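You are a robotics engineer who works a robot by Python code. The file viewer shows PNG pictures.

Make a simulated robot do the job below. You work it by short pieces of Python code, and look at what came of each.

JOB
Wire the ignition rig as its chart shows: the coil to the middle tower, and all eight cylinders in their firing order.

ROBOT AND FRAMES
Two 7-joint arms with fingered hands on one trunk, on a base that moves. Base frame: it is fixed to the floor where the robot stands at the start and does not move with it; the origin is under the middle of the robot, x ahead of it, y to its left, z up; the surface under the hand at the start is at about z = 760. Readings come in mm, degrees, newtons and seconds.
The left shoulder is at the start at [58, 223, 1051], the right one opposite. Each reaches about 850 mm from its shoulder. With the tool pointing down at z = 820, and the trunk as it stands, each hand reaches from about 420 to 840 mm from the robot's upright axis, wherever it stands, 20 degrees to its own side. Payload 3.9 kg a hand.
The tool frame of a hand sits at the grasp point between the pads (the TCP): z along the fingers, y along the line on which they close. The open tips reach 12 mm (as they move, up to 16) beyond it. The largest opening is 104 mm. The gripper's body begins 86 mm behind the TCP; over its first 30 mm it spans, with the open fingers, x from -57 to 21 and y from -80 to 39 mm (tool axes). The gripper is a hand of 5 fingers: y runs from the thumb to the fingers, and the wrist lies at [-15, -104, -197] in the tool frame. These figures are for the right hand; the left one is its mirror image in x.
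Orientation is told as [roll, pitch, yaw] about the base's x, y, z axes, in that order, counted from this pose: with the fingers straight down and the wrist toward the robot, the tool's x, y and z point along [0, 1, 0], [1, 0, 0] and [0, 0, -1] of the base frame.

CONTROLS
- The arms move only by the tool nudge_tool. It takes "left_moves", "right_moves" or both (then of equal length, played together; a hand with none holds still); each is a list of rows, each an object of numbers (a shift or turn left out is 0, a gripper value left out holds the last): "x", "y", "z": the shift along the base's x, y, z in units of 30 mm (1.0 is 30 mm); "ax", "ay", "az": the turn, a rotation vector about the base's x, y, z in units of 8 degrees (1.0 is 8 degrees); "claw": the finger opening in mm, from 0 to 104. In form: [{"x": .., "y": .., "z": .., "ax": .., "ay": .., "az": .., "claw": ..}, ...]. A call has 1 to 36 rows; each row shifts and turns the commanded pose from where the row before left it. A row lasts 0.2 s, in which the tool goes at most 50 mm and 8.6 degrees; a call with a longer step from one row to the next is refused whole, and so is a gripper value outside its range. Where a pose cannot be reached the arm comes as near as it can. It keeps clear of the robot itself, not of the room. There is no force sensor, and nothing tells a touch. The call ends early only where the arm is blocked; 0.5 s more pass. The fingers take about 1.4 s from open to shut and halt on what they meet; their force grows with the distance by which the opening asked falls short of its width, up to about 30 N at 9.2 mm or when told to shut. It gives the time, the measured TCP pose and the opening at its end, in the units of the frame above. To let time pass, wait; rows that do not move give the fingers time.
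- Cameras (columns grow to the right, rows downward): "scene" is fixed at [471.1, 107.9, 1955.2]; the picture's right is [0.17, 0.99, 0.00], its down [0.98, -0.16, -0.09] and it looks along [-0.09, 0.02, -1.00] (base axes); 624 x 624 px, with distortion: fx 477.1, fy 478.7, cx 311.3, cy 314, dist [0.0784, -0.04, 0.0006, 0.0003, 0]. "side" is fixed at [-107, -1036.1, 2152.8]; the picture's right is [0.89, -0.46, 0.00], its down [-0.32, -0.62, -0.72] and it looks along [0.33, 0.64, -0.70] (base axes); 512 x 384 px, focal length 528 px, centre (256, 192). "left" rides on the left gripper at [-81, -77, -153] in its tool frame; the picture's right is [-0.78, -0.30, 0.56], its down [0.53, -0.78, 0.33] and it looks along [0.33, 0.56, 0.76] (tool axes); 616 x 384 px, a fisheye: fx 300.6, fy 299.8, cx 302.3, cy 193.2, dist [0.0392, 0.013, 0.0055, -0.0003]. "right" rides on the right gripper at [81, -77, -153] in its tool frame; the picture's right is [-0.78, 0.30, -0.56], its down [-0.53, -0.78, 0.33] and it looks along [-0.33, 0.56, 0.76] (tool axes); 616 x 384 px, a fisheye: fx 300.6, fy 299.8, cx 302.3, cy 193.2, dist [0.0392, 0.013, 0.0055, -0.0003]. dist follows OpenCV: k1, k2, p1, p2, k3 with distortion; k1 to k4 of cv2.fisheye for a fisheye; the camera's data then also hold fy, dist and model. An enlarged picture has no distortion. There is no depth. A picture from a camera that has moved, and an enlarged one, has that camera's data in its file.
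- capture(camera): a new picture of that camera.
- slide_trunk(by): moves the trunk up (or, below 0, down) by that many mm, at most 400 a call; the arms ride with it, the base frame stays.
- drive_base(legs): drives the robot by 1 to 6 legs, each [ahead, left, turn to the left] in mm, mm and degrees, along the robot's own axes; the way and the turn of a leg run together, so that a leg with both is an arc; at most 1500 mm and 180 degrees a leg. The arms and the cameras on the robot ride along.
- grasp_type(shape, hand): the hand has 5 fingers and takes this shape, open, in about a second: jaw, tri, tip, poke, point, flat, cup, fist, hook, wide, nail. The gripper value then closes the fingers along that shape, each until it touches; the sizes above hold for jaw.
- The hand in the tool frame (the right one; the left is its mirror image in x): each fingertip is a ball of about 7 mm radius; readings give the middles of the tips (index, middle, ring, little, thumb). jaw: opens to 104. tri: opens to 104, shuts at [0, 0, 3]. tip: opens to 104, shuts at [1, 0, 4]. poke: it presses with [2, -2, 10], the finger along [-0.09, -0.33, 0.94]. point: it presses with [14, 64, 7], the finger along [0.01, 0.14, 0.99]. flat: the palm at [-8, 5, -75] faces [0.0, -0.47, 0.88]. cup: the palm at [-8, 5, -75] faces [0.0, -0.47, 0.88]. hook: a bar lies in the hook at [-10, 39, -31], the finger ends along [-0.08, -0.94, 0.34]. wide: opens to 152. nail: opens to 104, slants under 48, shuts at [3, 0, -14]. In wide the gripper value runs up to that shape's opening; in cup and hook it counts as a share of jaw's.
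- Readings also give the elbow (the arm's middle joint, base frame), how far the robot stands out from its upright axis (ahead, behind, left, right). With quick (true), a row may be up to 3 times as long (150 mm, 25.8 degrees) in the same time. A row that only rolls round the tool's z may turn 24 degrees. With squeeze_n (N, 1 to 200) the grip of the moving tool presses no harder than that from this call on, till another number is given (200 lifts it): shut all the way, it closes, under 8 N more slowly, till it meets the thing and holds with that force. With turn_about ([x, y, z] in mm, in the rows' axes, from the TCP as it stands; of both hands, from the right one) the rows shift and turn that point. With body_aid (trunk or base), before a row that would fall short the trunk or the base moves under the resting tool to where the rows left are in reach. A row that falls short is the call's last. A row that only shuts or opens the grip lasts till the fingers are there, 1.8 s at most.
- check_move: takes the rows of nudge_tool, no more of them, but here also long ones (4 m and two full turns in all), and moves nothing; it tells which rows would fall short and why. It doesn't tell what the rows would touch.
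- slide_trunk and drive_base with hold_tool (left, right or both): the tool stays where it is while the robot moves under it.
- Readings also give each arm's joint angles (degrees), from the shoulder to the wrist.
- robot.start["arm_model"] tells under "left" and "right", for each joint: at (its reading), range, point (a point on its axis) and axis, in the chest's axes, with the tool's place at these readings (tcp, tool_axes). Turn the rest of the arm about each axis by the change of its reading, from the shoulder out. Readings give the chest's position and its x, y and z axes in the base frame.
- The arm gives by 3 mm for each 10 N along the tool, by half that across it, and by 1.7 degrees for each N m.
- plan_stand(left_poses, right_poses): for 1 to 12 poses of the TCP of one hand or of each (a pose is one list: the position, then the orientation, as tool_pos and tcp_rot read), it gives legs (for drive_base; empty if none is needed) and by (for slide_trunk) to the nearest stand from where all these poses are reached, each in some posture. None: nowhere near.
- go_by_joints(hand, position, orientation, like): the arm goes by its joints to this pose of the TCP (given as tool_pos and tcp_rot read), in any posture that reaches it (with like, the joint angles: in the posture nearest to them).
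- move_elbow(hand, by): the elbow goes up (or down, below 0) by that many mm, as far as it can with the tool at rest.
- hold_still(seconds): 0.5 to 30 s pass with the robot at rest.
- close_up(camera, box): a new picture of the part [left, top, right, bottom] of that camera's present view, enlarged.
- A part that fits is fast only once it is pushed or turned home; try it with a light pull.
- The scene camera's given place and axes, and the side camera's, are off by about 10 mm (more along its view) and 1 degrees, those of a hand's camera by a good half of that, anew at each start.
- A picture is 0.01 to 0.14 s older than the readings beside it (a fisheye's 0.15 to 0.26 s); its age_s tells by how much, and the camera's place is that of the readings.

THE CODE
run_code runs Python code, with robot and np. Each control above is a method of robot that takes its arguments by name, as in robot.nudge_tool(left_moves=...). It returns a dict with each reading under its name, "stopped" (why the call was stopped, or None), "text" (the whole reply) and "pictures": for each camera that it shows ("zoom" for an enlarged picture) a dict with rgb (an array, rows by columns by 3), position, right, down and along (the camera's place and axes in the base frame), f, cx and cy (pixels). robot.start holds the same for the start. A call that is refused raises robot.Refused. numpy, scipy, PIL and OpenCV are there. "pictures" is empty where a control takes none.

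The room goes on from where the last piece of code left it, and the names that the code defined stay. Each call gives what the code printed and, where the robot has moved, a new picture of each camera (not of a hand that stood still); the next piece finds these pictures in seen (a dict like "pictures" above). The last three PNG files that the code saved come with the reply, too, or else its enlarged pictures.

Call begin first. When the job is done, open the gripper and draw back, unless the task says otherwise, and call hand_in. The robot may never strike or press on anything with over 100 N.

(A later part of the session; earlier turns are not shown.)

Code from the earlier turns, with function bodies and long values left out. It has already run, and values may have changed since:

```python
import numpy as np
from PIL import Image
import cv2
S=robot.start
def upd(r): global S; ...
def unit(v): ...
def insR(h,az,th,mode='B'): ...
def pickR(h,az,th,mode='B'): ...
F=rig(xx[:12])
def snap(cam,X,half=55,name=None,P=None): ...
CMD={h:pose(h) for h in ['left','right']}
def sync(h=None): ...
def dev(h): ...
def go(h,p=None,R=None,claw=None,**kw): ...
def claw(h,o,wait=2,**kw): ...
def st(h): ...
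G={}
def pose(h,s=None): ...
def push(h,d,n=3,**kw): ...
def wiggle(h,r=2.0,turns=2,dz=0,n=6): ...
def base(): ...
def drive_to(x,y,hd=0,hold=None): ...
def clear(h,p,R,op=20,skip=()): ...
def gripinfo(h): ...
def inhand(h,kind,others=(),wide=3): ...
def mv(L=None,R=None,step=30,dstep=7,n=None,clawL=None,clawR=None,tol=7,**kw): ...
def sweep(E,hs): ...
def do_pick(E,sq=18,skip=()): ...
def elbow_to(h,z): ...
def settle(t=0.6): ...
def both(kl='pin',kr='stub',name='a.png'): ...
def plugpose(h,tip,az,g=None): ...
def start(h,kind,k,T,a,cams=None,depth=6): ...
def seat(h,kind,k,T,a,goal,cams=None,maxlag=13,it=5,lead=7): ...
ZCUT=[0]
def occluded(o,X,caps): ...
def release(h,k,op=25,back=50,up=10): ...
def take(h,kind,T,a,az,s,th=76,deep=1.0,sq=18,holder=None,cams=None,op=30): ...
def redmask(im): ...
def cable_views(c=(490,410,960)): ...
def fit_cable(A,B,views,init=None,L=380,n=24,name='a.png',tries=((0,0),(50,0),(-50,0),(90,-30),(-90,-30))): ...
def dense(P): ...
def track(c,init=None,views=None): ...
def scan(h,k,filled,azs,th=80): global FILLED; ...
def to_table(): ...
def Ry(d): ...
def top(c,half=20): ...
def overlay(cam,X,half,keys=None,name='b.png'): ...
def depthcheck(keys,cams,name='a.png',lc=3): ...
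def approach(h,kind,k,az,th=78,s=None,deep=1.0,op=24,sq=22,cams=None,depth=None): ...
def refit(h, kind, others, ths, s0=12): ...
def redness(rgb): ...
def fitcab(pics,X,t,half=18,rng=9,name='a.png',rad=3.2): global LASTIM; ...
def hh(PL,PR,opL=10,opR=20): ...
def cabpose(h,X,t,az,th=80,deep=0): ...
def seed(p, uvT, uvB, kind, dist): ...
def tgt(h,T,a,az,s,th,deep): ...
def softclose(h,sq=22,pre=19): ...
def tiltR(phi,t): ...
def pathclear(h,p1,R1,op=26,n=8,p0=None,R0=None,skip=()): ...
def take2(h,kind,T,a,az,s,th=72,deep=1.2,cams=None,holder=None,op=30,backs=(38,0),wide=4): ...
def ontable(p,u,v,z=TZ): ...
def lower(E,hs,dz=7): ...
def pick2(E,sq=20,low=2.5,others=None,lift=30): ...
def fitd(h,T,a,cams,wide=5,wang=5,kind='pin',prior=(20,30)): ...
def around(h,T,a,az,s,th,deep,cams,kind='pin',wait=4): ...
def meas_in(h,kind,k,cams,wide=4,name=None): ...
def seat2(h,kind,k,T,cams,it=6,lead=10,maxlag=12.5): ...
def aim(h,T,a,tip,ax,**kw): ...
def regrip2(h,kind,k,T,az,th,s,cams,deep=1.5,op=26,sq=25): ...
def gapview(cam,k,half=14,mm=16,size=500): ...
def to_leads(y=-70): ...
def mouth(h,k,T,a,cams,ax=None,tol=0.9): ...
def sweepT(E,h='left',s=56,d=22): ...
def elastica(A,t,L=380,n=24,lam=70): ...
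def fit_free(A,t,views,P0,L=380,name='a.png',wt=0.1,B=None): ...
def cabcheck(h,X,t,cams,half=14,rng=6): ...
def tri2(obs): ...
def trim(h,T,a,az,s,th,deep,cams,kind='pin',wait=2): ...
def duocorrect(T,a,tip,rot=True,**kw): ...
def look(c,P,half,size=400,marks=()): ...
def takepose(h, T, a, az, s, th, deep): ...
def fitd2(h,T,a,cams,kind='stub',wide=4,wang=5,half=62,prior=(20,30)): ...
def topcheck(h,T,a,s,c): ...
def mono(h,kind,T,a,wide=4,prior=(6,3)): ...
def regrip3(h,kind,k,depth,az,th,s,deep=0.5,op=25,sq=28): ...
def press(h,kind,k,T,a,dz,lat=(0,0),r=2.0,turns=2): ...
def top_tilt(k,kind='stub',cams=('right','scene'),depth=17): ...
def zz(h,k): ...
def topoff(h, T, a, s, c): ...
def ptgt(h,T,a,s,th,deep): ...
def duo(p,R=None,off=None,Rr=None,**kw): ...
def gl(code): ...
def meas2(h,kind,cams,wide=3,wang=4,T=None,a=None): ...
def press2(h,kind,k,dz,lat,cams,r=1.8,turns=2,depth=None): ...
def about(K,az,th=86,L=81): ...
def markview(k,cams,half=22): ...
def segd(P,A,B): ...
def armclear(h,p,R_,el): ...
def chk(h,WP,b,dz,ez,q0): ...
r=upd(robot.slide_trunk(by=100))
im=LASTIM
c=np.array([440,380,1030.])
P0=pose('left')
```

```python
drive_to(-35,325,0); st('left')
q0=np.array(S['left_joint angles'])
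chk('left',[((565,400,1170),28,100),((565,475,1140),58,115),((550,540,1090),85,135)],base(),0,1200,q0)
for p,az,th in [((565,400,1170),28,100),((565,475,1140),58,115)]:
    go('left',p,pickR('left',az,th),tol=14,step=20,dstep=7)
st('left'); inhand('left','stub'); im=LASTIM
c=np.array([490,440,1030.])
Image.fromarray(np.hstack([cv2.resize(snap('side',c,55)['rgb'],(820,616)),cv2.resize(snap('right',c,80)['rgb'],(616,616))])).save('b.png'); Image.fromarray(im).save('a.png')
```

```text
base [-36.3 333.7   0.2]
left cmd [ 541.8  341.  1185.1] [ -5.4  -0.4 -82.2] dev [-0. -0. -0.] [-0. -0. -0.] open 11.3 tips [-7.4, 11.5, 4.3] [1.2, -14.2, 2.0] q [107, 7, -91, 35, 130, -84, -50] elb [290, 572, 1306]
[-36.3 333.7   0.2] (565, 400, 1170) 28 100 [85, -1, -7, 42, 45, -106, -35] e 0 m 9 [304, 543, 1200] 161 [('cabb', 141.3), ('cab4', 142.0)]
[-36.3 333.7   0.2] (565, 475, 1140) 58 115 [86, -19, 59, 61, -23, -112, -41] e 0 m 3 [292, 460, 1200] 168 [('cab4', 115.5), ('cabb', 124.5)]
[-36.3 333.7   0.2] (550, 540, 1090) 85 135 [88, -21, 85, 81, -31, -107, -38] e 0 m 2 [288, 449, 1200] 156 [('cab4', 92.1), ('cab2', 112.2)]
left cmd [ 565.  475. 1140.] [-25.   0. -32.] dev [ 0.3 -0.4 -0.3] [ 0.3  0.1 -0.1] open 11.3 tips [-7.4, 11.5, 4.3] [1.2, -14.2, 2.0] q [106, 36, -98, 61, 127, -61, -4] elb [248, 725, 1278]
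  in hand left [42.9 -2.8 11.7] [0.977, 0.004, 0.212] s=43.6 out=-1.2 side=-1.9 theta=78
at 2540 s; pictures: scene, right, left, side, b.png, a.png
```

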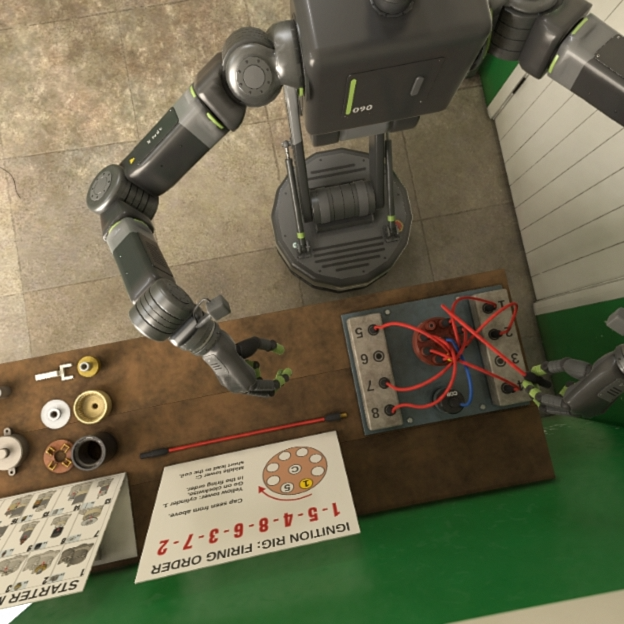

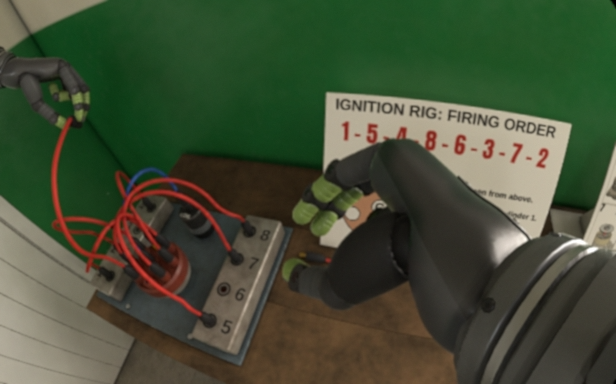

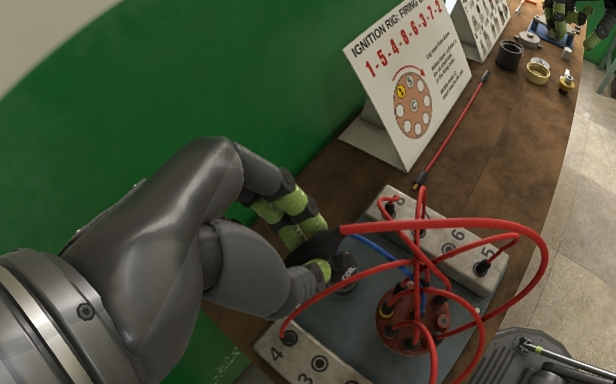

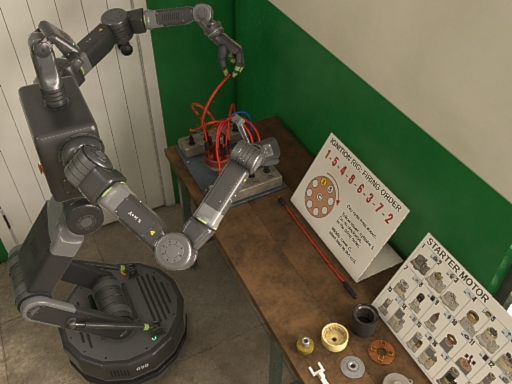

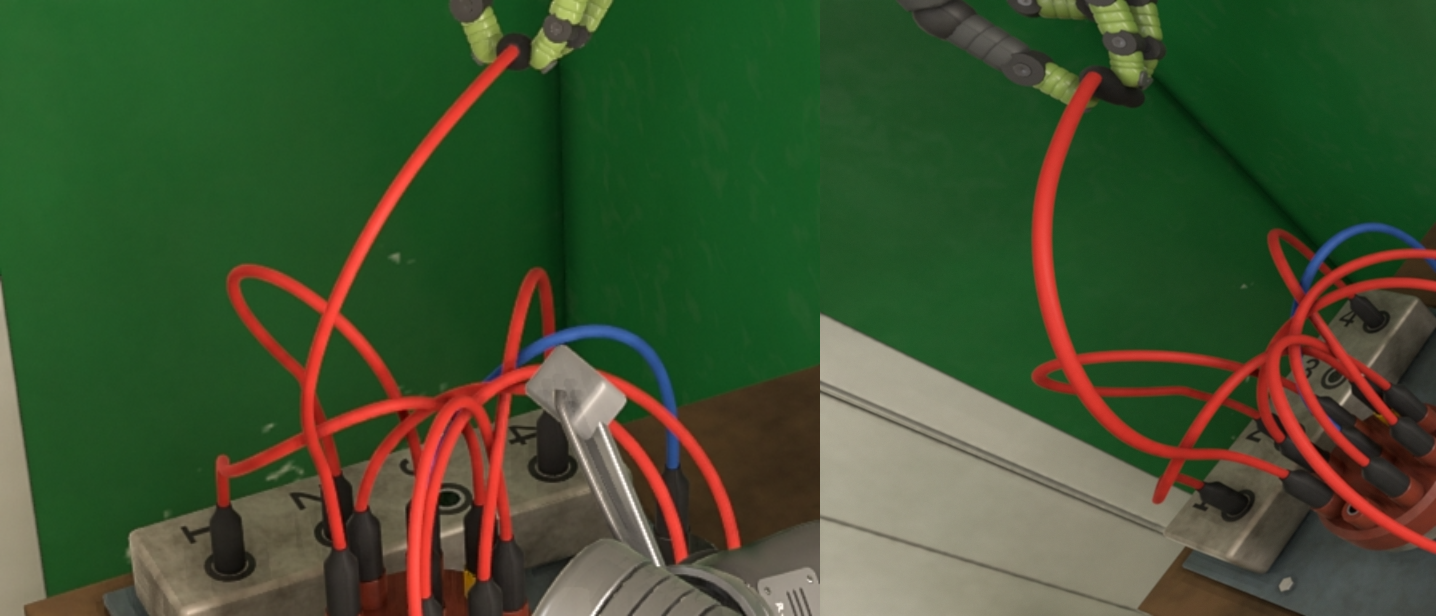

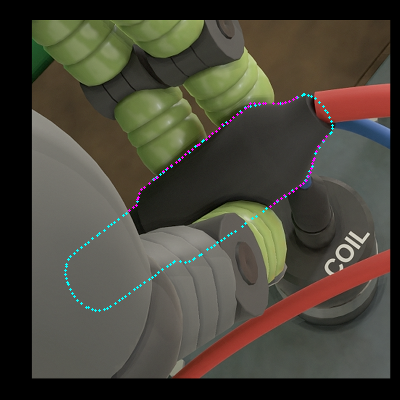

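```python
go('left',(562,530,1085),pickR('left',80,138),tol=14,step=20,dstep=7)
elbow_to('left',1150)
go('left',(552,556,1060),pickR('left',92,158),tol=14,step=20,dstep=7); st('left')
r=upd(robot.slide_trunk(by=-100)); print(r['stopped']); sync(); st('left'); st('right')
inhand('left','stub'); im=LASTIM
c=np.array([490,480,960.])
Image.fromarray(np.hstack([cv2.resize(snap('scene',c,65)['rgb'],(616,616)),cv2.resize(snap('left',c,140)['rgb'],(616,616))])).save('b.png'); Image.fromarray(im).save('a.png')
```

```text
left elbow [195.2, 785.4, 1156.7] [ 74.  49. -62.  73. 111. -54.  18.]
left cmd [ 552.  556. 1060.] [-68.   0.   2.] dev [-1.9  3.6 -0.2] [ 0.4  0.2 -0.2] open 11.3 tips [-7.4, 11.5, 4.3] [1.2, -14.2, 2.0] q [56, 56, -52, 80, 125, -38, 17] elb [145, 813, 1111]
None
left cmd [550.9 559.2 961.5] [-67.9  -0.1   2. ] dev [-0. -0. -0.] [-0. -0. -0.] open 11.3 tips [-7.4, 11.5, 4.3] [1.2, -14.2, 2.0] q [42, 47, -20, 86, 101, -52, 29] elb [150, 783, 939]
right cmd [ 454.8   59.2 1032.4] [45.   0.1 -0.3] dev [-0. -0. -0.] [-0. -0. -0.] open 27.3 tips [8.8, 20.4, 4.0] [-0.2, -20.4, 2.0] q [43, 60, -10, 107, 89, -72, 44] elb [117, -177, 994]
  in hand left [42.4 -2.7 11.7] [0.976, 0.01, 0.217] s=43.1 out=-1.3 side=-2.2 theta=77
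at 2546 s; pictures: scene, right, left, side, b.png, a.png
```

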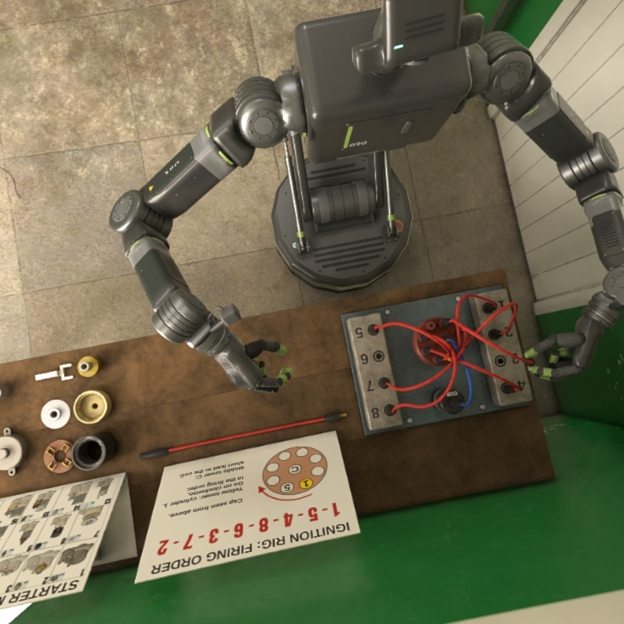

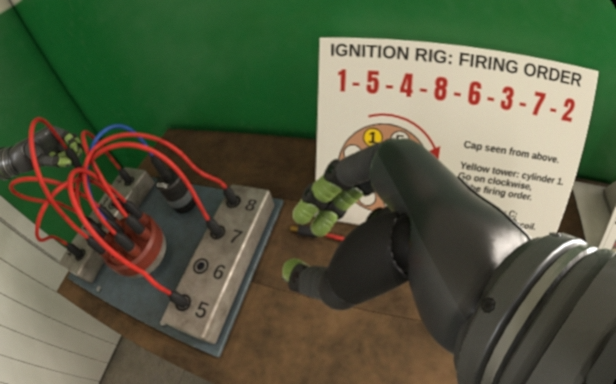

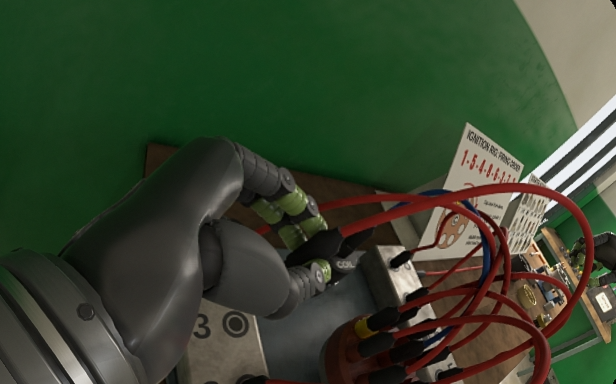

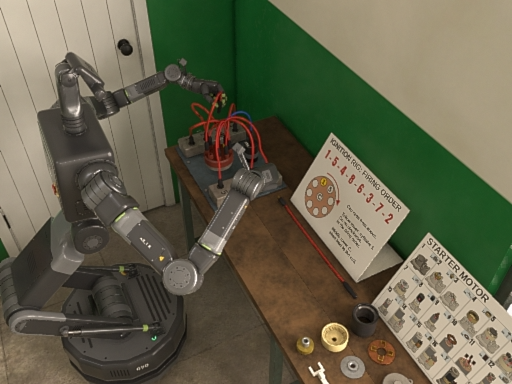

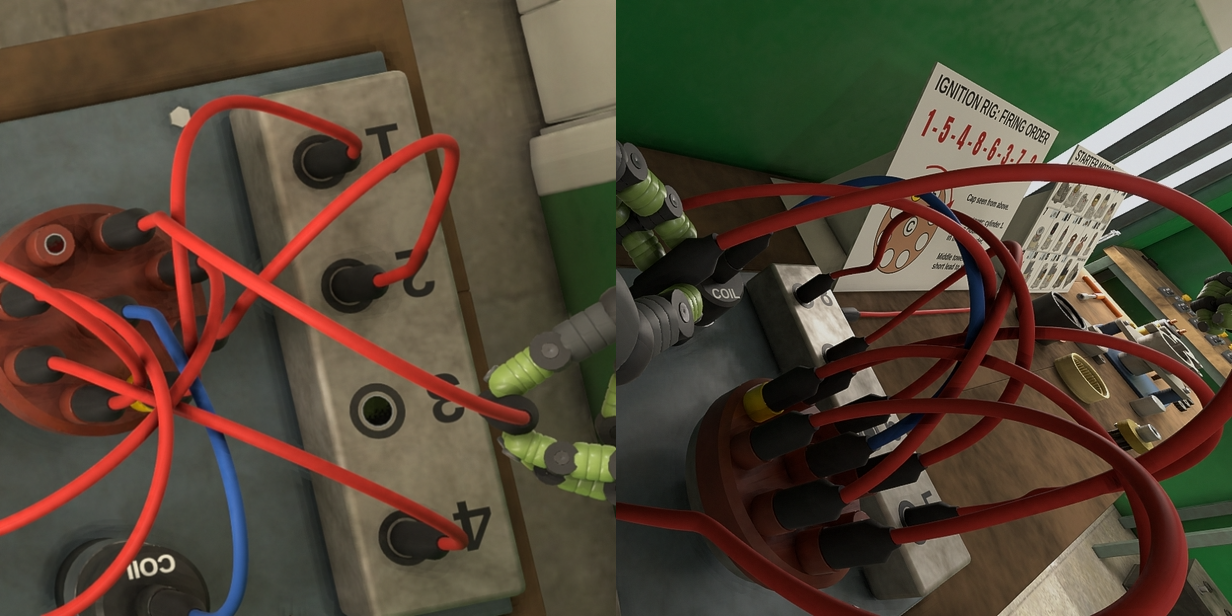

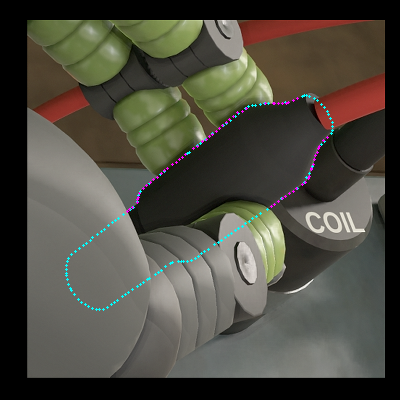

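```python
R_=insR('left',-87,77); T0,a0=G['left']; p=F['w3']+[0,0,14]-R_@T0; print(p,R_@a0,clear('left',p,R_,op=11,skip=('w3',)))
go('left',p+[0,2,45],R_,tol=14,step=15); go('left',p,R_,tol=14,step=12); settle(0.5); st('left')
cams=['left','scene','side']
T,a=meas2('left','stub',cams,wide=4,wang=5); print(T-F['w3'],np.round(a,2).tolist(),gripinfo('left')); Image.fromarray(LASTIM).save('a.png')
```

```text
[549.4 555.7 873.3] [ 0.  0. -1.] [('headL', 26.8), ('w4', 27.6), ('cab4', 27.7), ('w2', 31.8)]
left cmd [549.4 555.7 873.3] [-77.   0.   3.] dev [-0.6 -1.6  0.4] [ 0.1  0.2 -0. ] open 11.3 tips [-7.4, 11.5, 4.3] [1.2, -14.2, 2.0] q [31, 37, -14, 77, 109, -49, 11] elb [133, 742, 880]
tip [546.3 553.1 827.5] axis [-0.044, 0.114, -0.993] n [(40, 62), (122, 164), (33, 154)] med 0.16 inl 0.83
[-0.5 -0.6 12.2] [-0.04, 0.11, -0.99] s=45.4 out=2.6 side=0.2 theta=84
at 2548 s; pictures: scene, left, side, a.png
```

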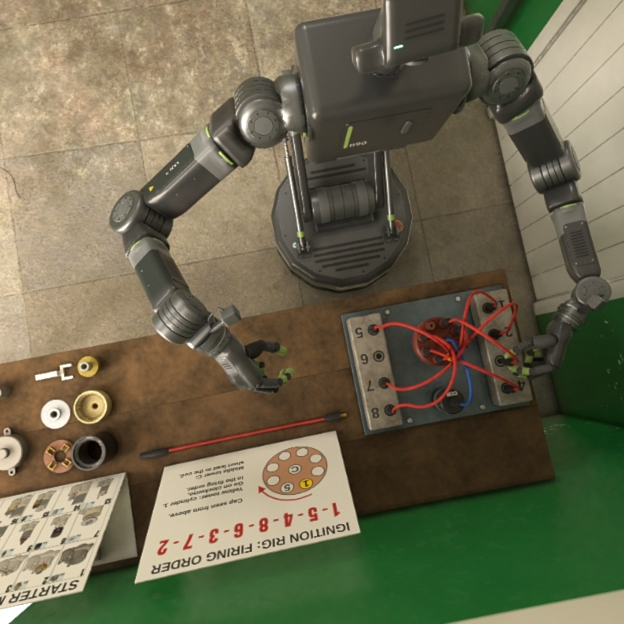

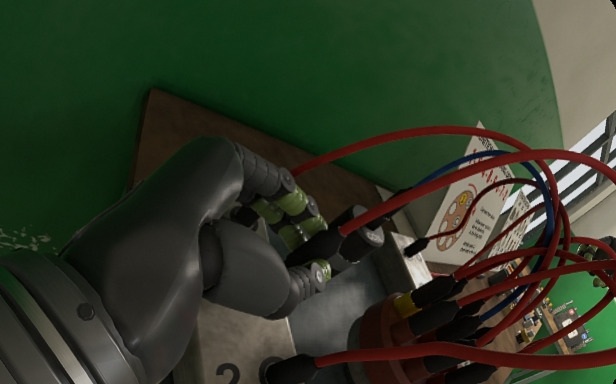

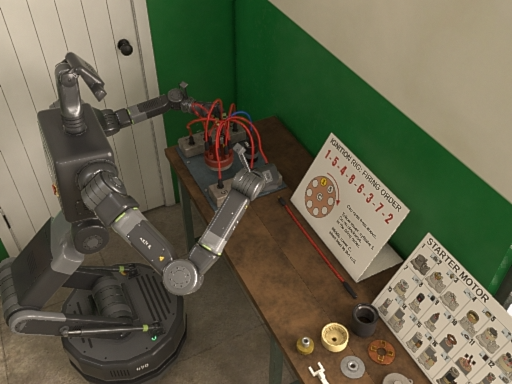

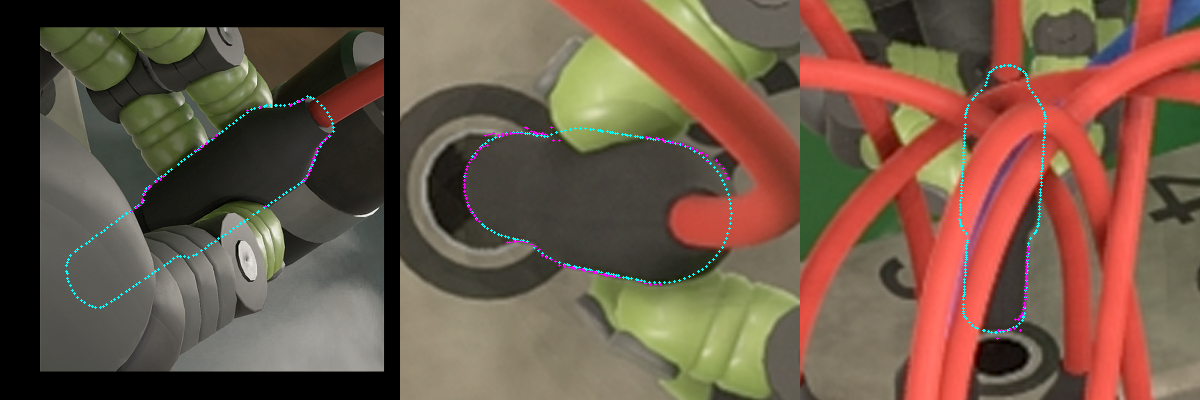

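```python
e=T-F['w3']; aim('left',T,a,F['w3']+[0,0,4],unit([-0.01,0.07,-1]),tol=14); settle(0.5); st('left')
T,a=meas2('left','stub',cams,wide=3,wang=4); print(T-F['w3'],np.round(a,2).tolist(),gripinfo('left')); Image.fromarray(LASTIM).save('a.png')
Image.fromarray(markview('w3',['scene','side'],14)).save('b.png')
```

```text
left cmd [548.3 558.3 865.1] [-79.6  -1.8   2.9] dev [ 0.2 -3.  -0.5] [ 0.3  0.  -0.1] open 11.3 tips [-7.4, 11.5, 4.3] [1.2, -14.2, 2.0] q [30, 35, -11, 74, 112, -51, 5] elb [131, 735, 870]
tip [547.9 553.7 819.6] axis [-0.006, 0.081, -0.997] n [(21, 66), (132, 169), (53, 148)] med 0.1 inl 0.78
[ 1.1 -0.   4.2] [-0.01, 0.08, -1.0] s=44.3 out=1.7 side=0.4 theta=84
at 2550 s; pictures: scene, left, side, a.png, b.png
```

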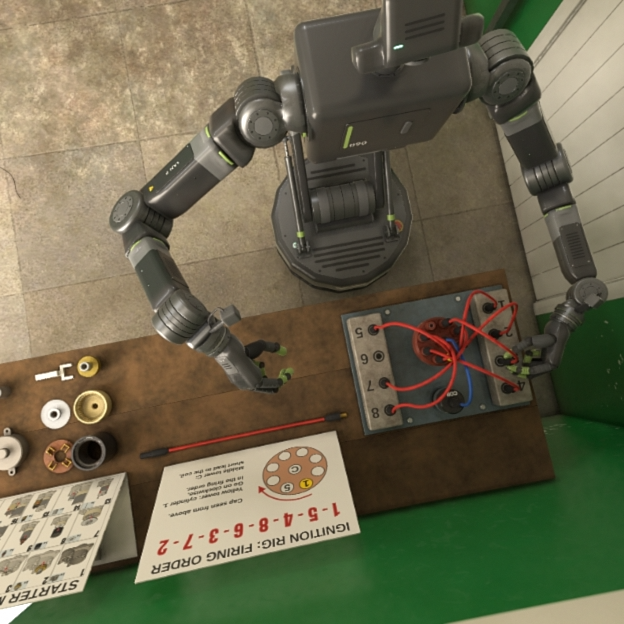

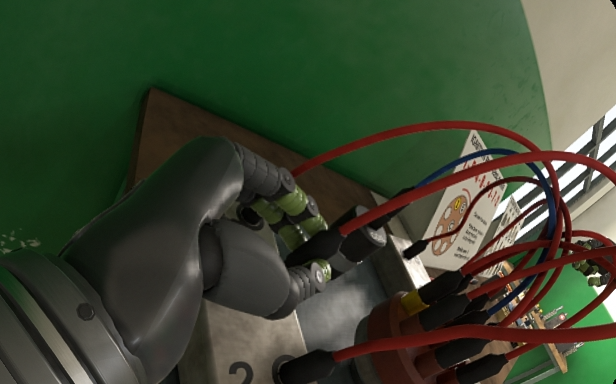

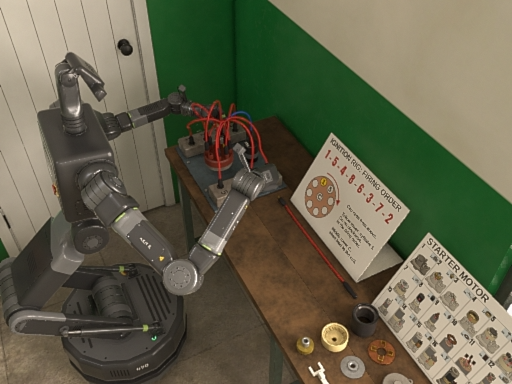

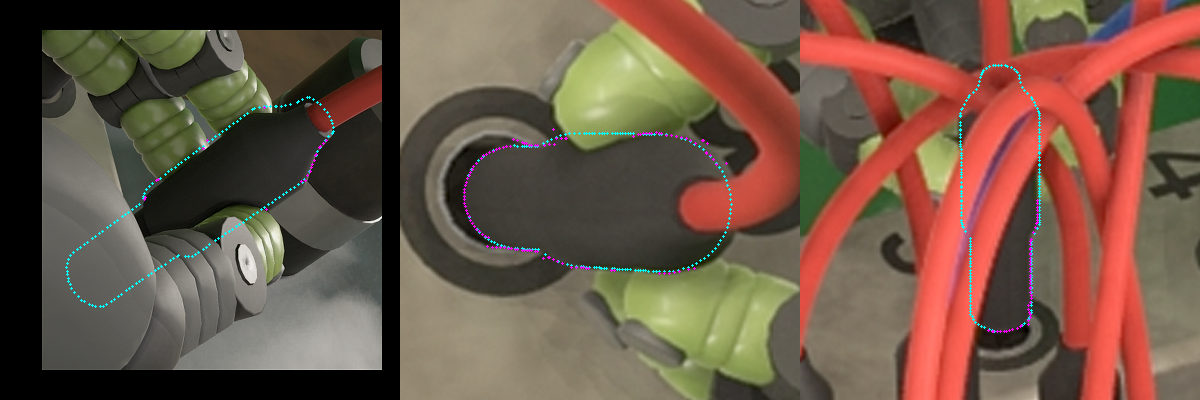

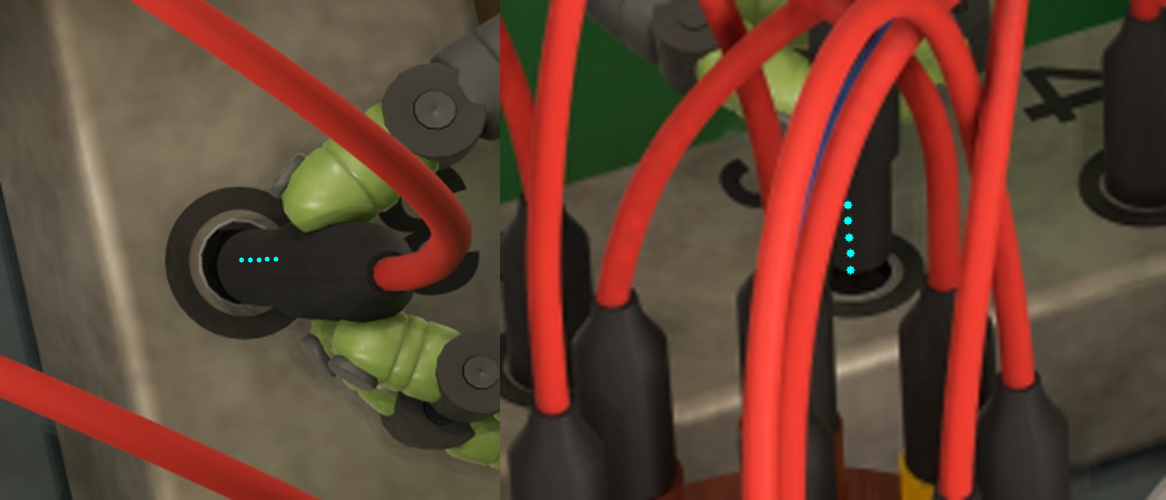

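```python
push('left',[-0.8,0,-2],n=2); push('left',[0,0.5,-3],n=2); wiggle('left',0.7,1,dz=5,n=8); settle(0.5); st('left'); ZCUT[0]=F['w3'][2]+0.5
T,a=meas2('left','stub',cams,wide=3,wang=4); print(T-F['w3'],np.round(a,2).tolist(),gripinfo('left')); Image.fromarray(LASTIM).save('a.png')
```

```text
left cmd [547.5 558.8 855.1] [-79.6  -1.8   2.9] dev [-0.3 -1.7  1.1] [-0.1 -0.1  0.1] open 11.3 tips [-7.4, 11.5, 4.3] [-0.2, -14.0, 1.8] q [30, 34, -10, 73, 113, -52, 3] elb [129, 730, 868]
tip [546.5 553.  810.3] axis [0.008, 0.024, -1.0] n [(63, 72), (58, 89), (37, 117)] med 0.16 inl 0.71
[-0.3 -0.7 -5.1] [0.01, 0.02, -1.0] s=45.2 out=1.6 side=-0.4 theta=81
at 2554 s; pictures: scene, left, side, a.png
```

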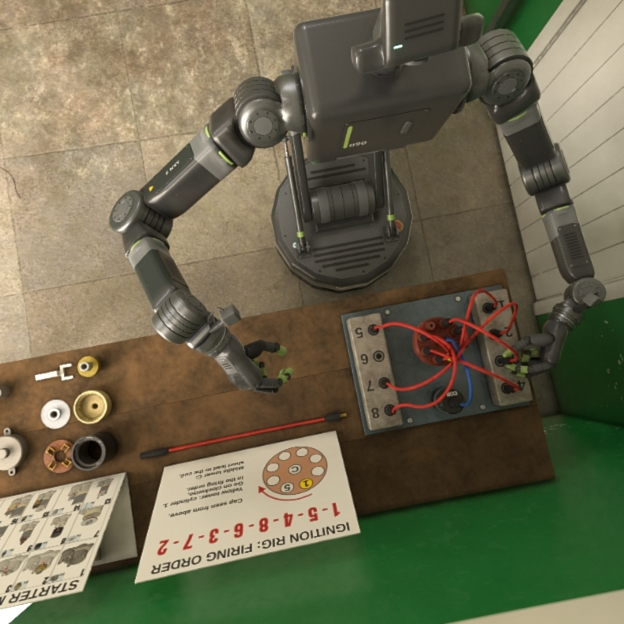

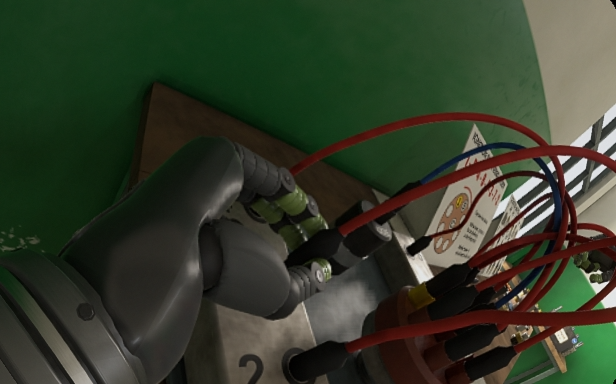

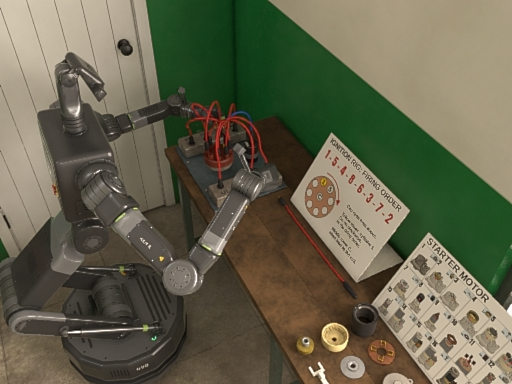

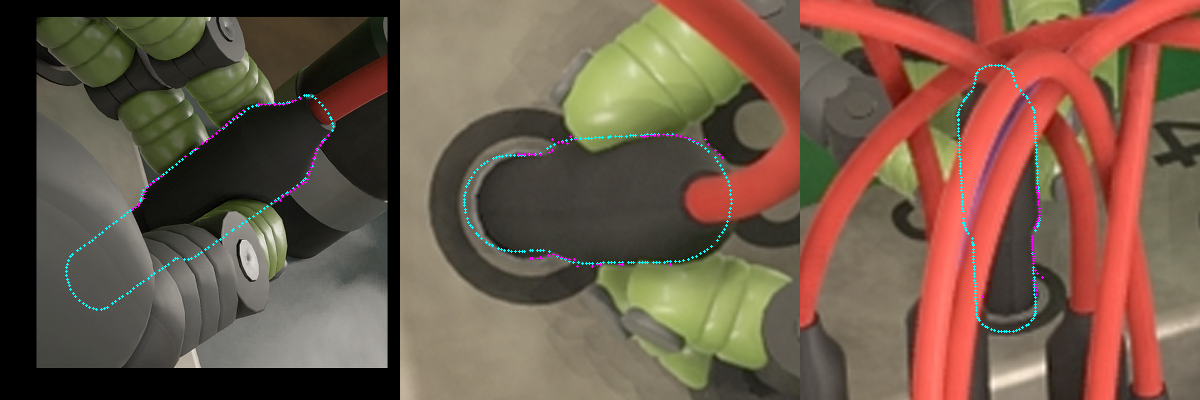

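```python
claw('left',0,squeeze_n=12,wait=0)
go('left',CMD['left'][0]+[0,0.5,-5],insR('left',-87,76),tol=14,step=1.5,dstep=1)
go('left',CMD['left'][0]+[0,0,-8],insR('left',-87,71),tol=14,step=1.5,dstep=1); settle(0.5); st('left')
T,a=meas2('left','stub',cams,T=F['w3']-[0,0,16],a=np.array([0,0,-1.]),wide=4,wang=4); print(T-F['w3'],np.round(a,2).tolist(),gripinfo('left')); Image.fromarray(LASTIM).save('a.png')
```

```text
left opening 9.8 [-9.2, 10.5, 3.8] [0.9, -14.6, 2.4]
left cmd [547.5 559.3 842.1] [-71.   0.   3.] dev [ 0.7 -2.5  3.5] [-0.4 -0.3 -0.1] open 11.0 tips [-8.6, 11.4, 4.1] [-0.9, -14.1, 2.7] q [31, 37, -15, 76, 106, -49, 9] elb [130, 748, 883]
tip [546.7 553.3 801.3] axis [-0.006, 0.045, -0.999] n [(59, 71), (58, 83), (39, 92)] med 0.11 inl 0.79
[ -0.1  -0.4 -14. ] [-0.01, 0.04, -1.0] s=43.1 out=1.9 side=-0.6 theta=74
at 2558 s; pictures: scene, left, side, a.png
```

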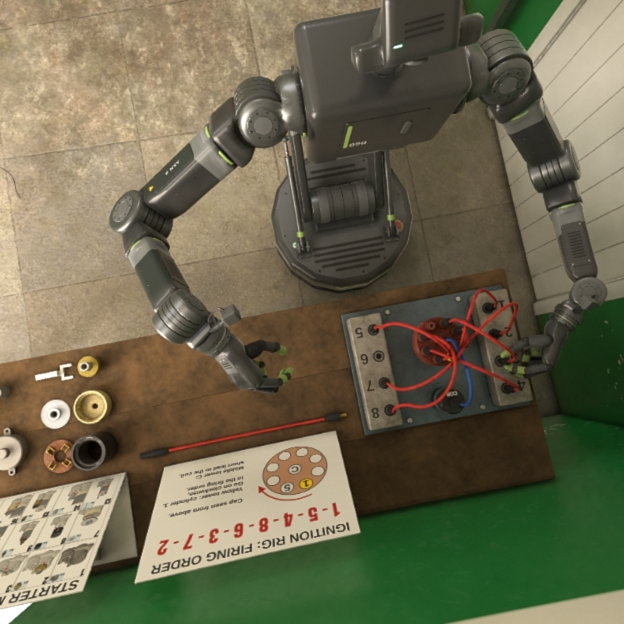

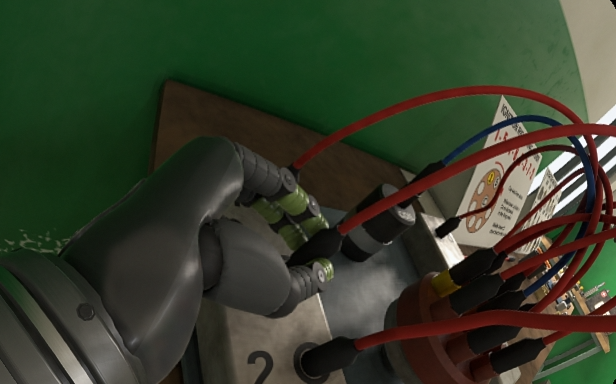

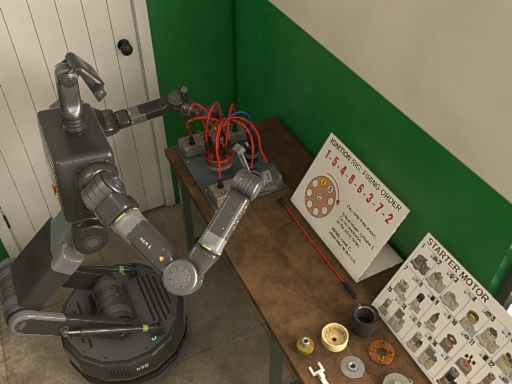

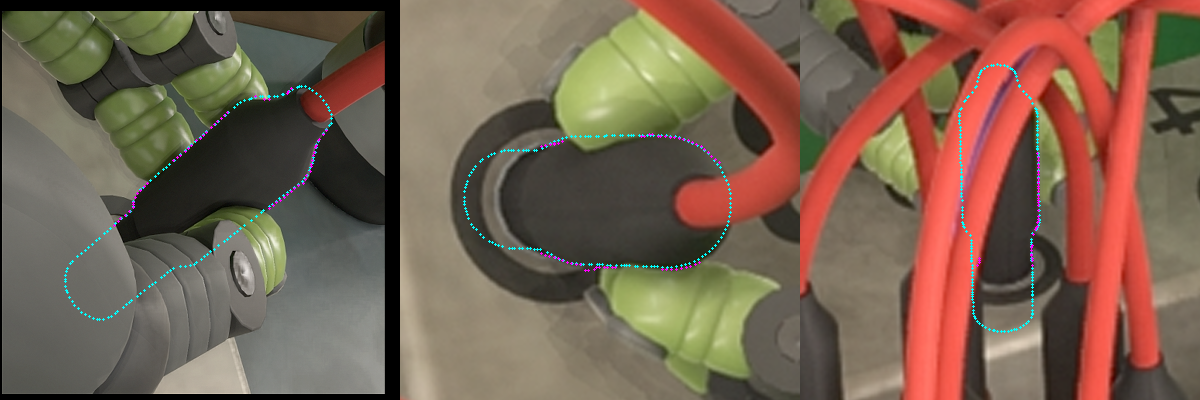

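```python
go('left',CMD['left'][0]+[0,1.5,0],insR('left',-87,68),tol=14,step=1.5,dstep=1)
claw('left',0,squeeze_n=26,wait=1)
T,a=press2('left','stub','w3',9,(0,0.5),cams,r=2.2); st('left'); Image.fromarray(LASTIM).save('a.png')
```

```text
left opening 8.6 [-8.6, 11.4, 4.1] [-0.6, -13.6, 3.0]
tip [547.1 554.  796.5] axis [-0.0, 0.013, -1.0] n [(61, 72), (56, 86), (33, 90)] med 0.1 inl 0.73
>>> depth 18.9 [0.3 0.3] hand z 25.0 lag [0.6, -1.1, 7.3] s=42.5 out=3.3 side=-0.4 theta=69 open 8.5
left cmd [547.5 561.3 833.1] [-68.   0.   3.] dev [ 0.6 -1.1  7.3] [-0.3 -0.3  0.2] open 8.5 tips [-9.0, 12.1, 4.2] [1.0, -12.8, 1.6] q [32, 39, -17, 76, 104, -48, 10] elb [130, 753, 885]
at 2565 s; pictures: scene, left, side, a.png
```

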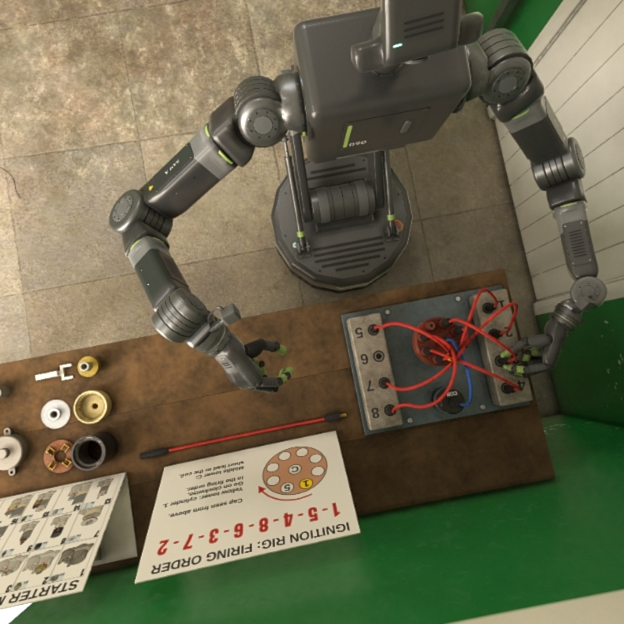

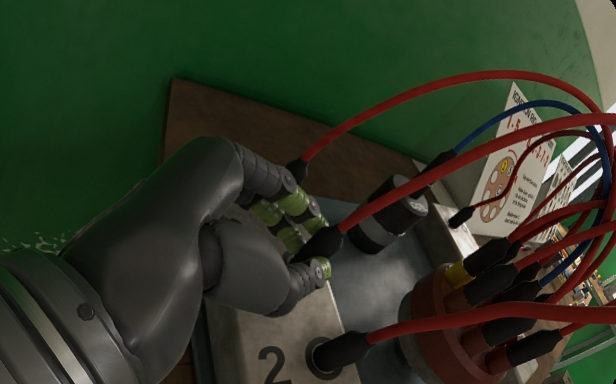

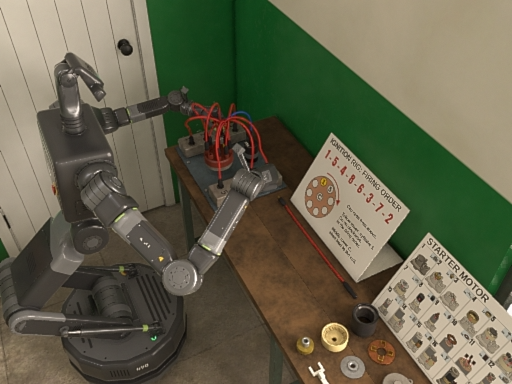

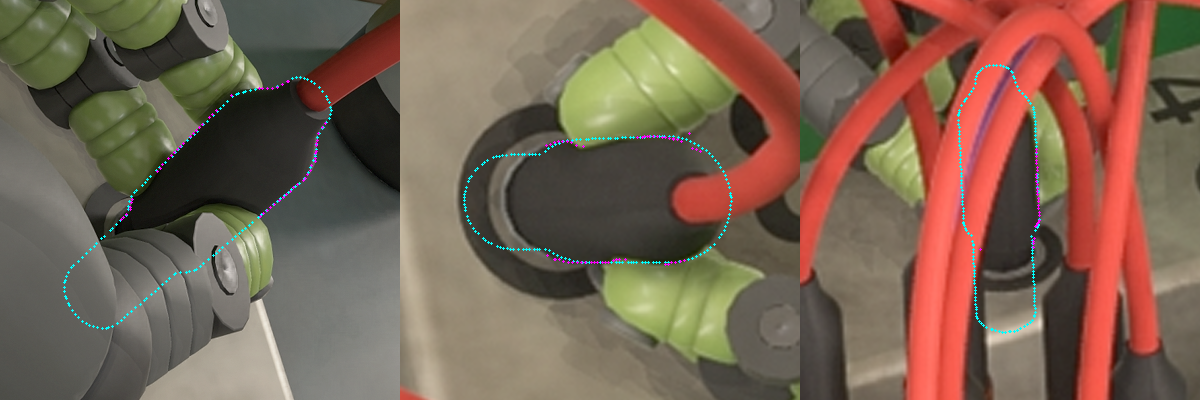

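```python
T,a=regrip3('left','stub','w3',18.5,-87,66,48,deep=0.5,op=24,sq=27); st('left')
```

```text
left opening 24.9 [-8.6, 18.6, 4.5] [0.3, -20.3, 3.0]
  open: s=49.2 out=-3.7 side=-1.9 theta=64 plug [  0.    0.5 -19.8] [0.04, -0.04, -1.0] need [-2.   3.2 -1.6] dev [ 0.1 -0.9 -0.7]
  open: s=47.4 out=-1.2 side=0.2 theta=64 plug [  0.3  -0.3 -19. ] [0.04, -0.04, -1.0] need [0.1 0.8 0.4] dev [ 0.2 -2.  -0.4]
left opening 15.2 [-9.3, 13.3, 4.3] [0.3, -13.4, 2.3]
left opening 13.0 [-8.8, 13.1, 3.6] [0.1, -12.3, 1.8]
  shut: s=47.2 out=-0.7 side=0.3 theta=63 plug [  0.7  -0.4 -19.2] [0.04, -0.04, -1.0] dev (array([ 0.2, -1.6, -0.8]), array([0.2, 0.1, 0.1]))
left cmd [545.8 559.4 845.6] [-66.   0.   3.] dev [ 0.2 -1.6 -0.8] [0.2 0.1 0.1] open 12.5 tips [-8.0, 13.7, 2.3] [0.1, -12.3, 1.8] q [32, 41, -19, 80, 101, -47, 14] elb [131, 763, 895]
at 2573 s; pictures: scene, left, side, a.png
```

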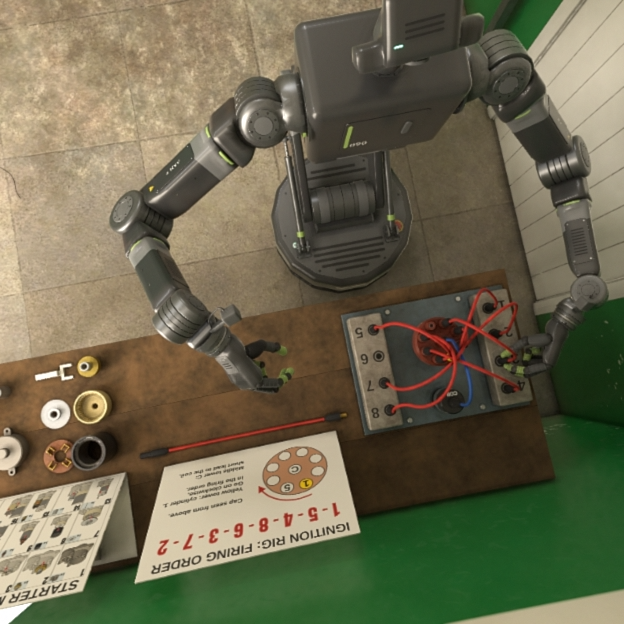

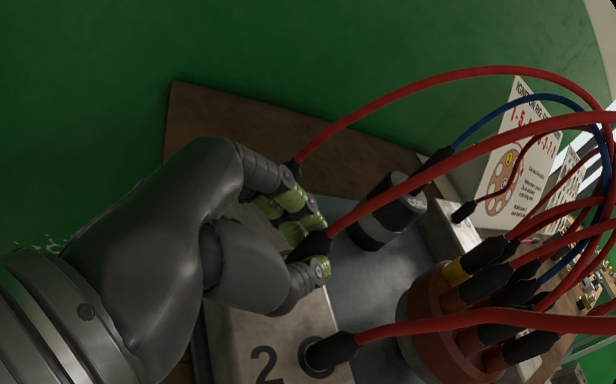

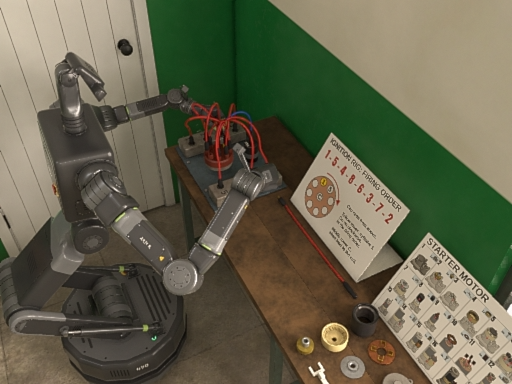

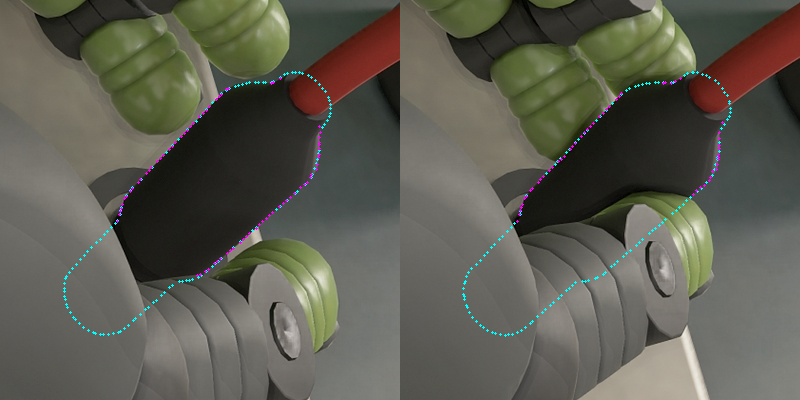

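```python
T,a=press2('left','stub','w3',13,(0.8,-0.5),cams,r=2.4); im=LASTIM
T,a=press2('left','stub','w3',min(6,max(0,12-dev('left')[0][2]+max(0,28.3-(F['w3']-T)[2])*0.6)),(0,0),cams,r=2.4); st('left'); Image.fromarray(np.vstack([im,LASTIM])).save('a.png')
```

```text
tip [547.  553.4 790.1] axis [-0.017, -0.002, -1.0] n [(49, 54), (48, 65), (32, 68)] med 0.1 inl 0.75
>>> depth 25.3 [ 0.3 -0.3] hand z 24.3 lag [0.5, -0.4, 7.1] s=48.1 out=1.7 side=1.4 theta=66 open 11.7
tip [547.2 553.1 785.5] axis [-0.001, -0.005, -1.0] n [(41, 42), (29, 45), (27, 55)] med 0.11 inl 0.76
>>> depth 29.9 [ 0.4 -0.6] hand z 20.5 lag [0.2, -0.7, 9.3] s=48.9 out=1.6 side=1.2 theta=66 open 12.2
left cmd [546.6 558.9 826.6] [-66.   0.   3.] dev [ 0.2 -0.7  9.3] [-0.3 -0.5  0.2] open 12.2 tips [-9.3, 13.1, 2.7] [-0.5, -11.8, 1.7] q [32, 39, -18, 77, 102, -48, 10] elb [131, 755, 887]
at 2584 s; pictures: scene, left, side, a.png
```

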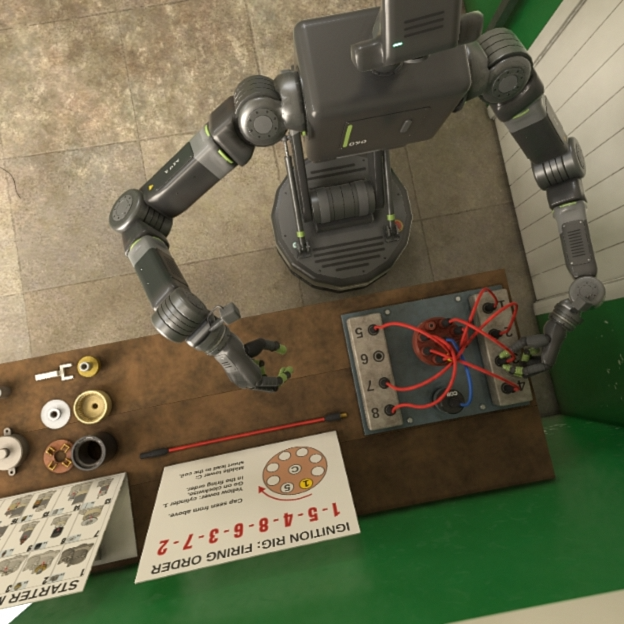

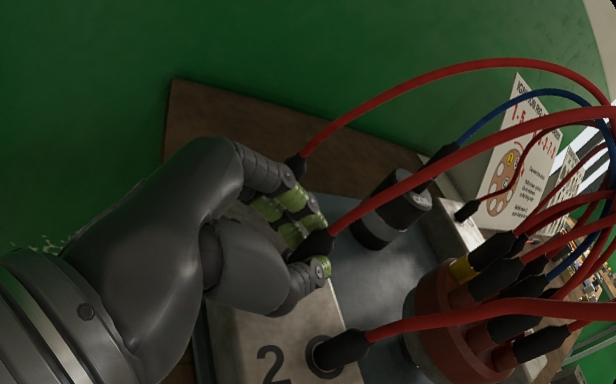

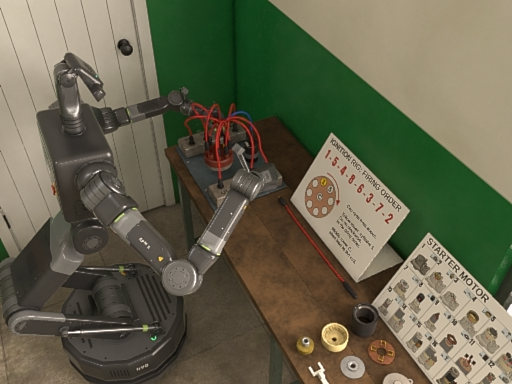

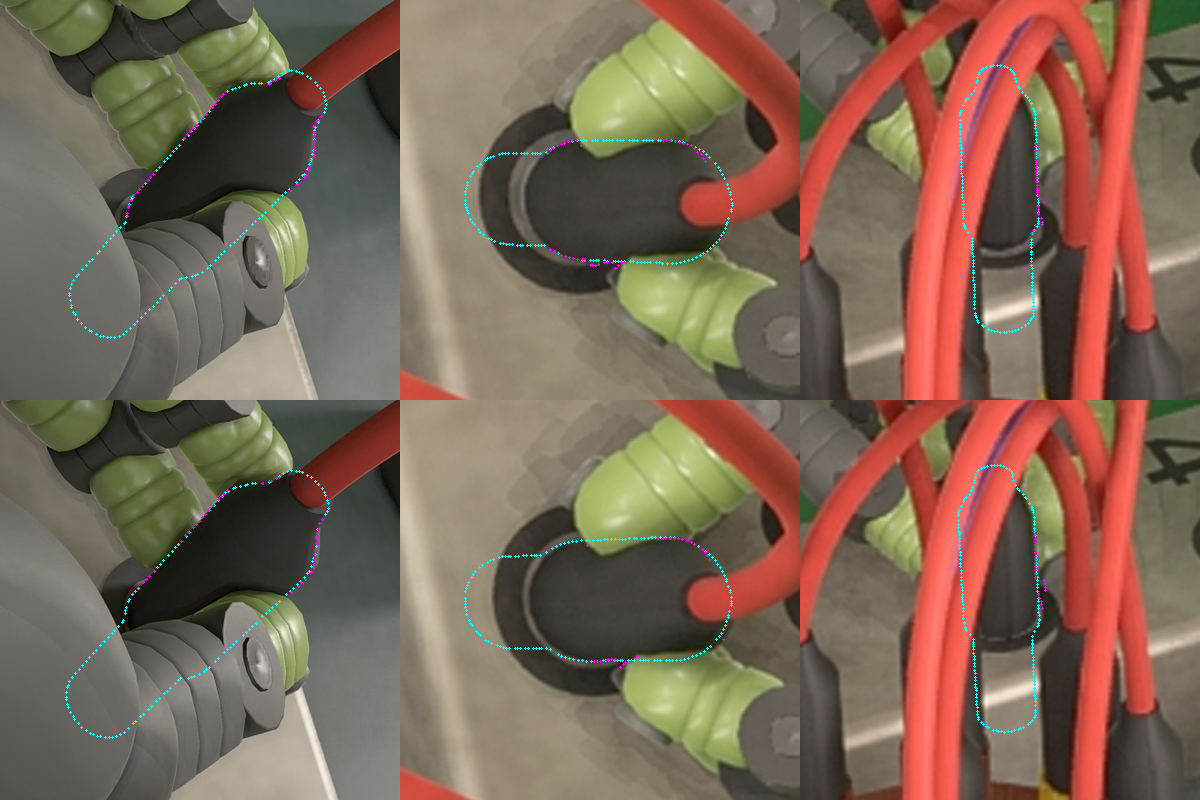

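```python
wiggle('left',1.5,1,dz=2.5,n=8); settle(0.5); print(zz('left','w3'))
push('left',[0,0,10],n=3); release('left','w3',op=25,back=70,up=20); ZCUT[0]=0
p=[560,690,838]; R_=insR('left',-90,88); print(pathclear('left',p,R_)); go('left',p,R_,tol=14,step=15); settle(0.5); st('left')
Image.fromarray(np.hstack([gapview('left',k) for k in ('w2','w3','w4')])).save('b.png')
Image.fromarray(snap('scene',(480,430,950),70)['rgb']).save('a.png')
```

```text
hand z 20.4 lag [1.0, -0.9, 11.7]
left opening 25.6 [-8.8, 18.7, 4.5] [0.3, -21.2, 4.4]
('headL', 34.9)
left cmd [560. 690. 838.] [-88.   0.   0.] dev [ 1.1 -3.3 -2.9] [-0.   0.  -0.1] open 25.2 tips [-8.8, 18.7, 4.5] [0.3, -21.2, 4.4] q [59, 33, -13, 9, 123, -86, -24] elb [235, 727, 961]
w2 elev 20 dist 304
w3 elev 20 dist 310
w4 elev 19 dist 328
at 2593 s; pictures: scene, left, side, b.png, a.png
```

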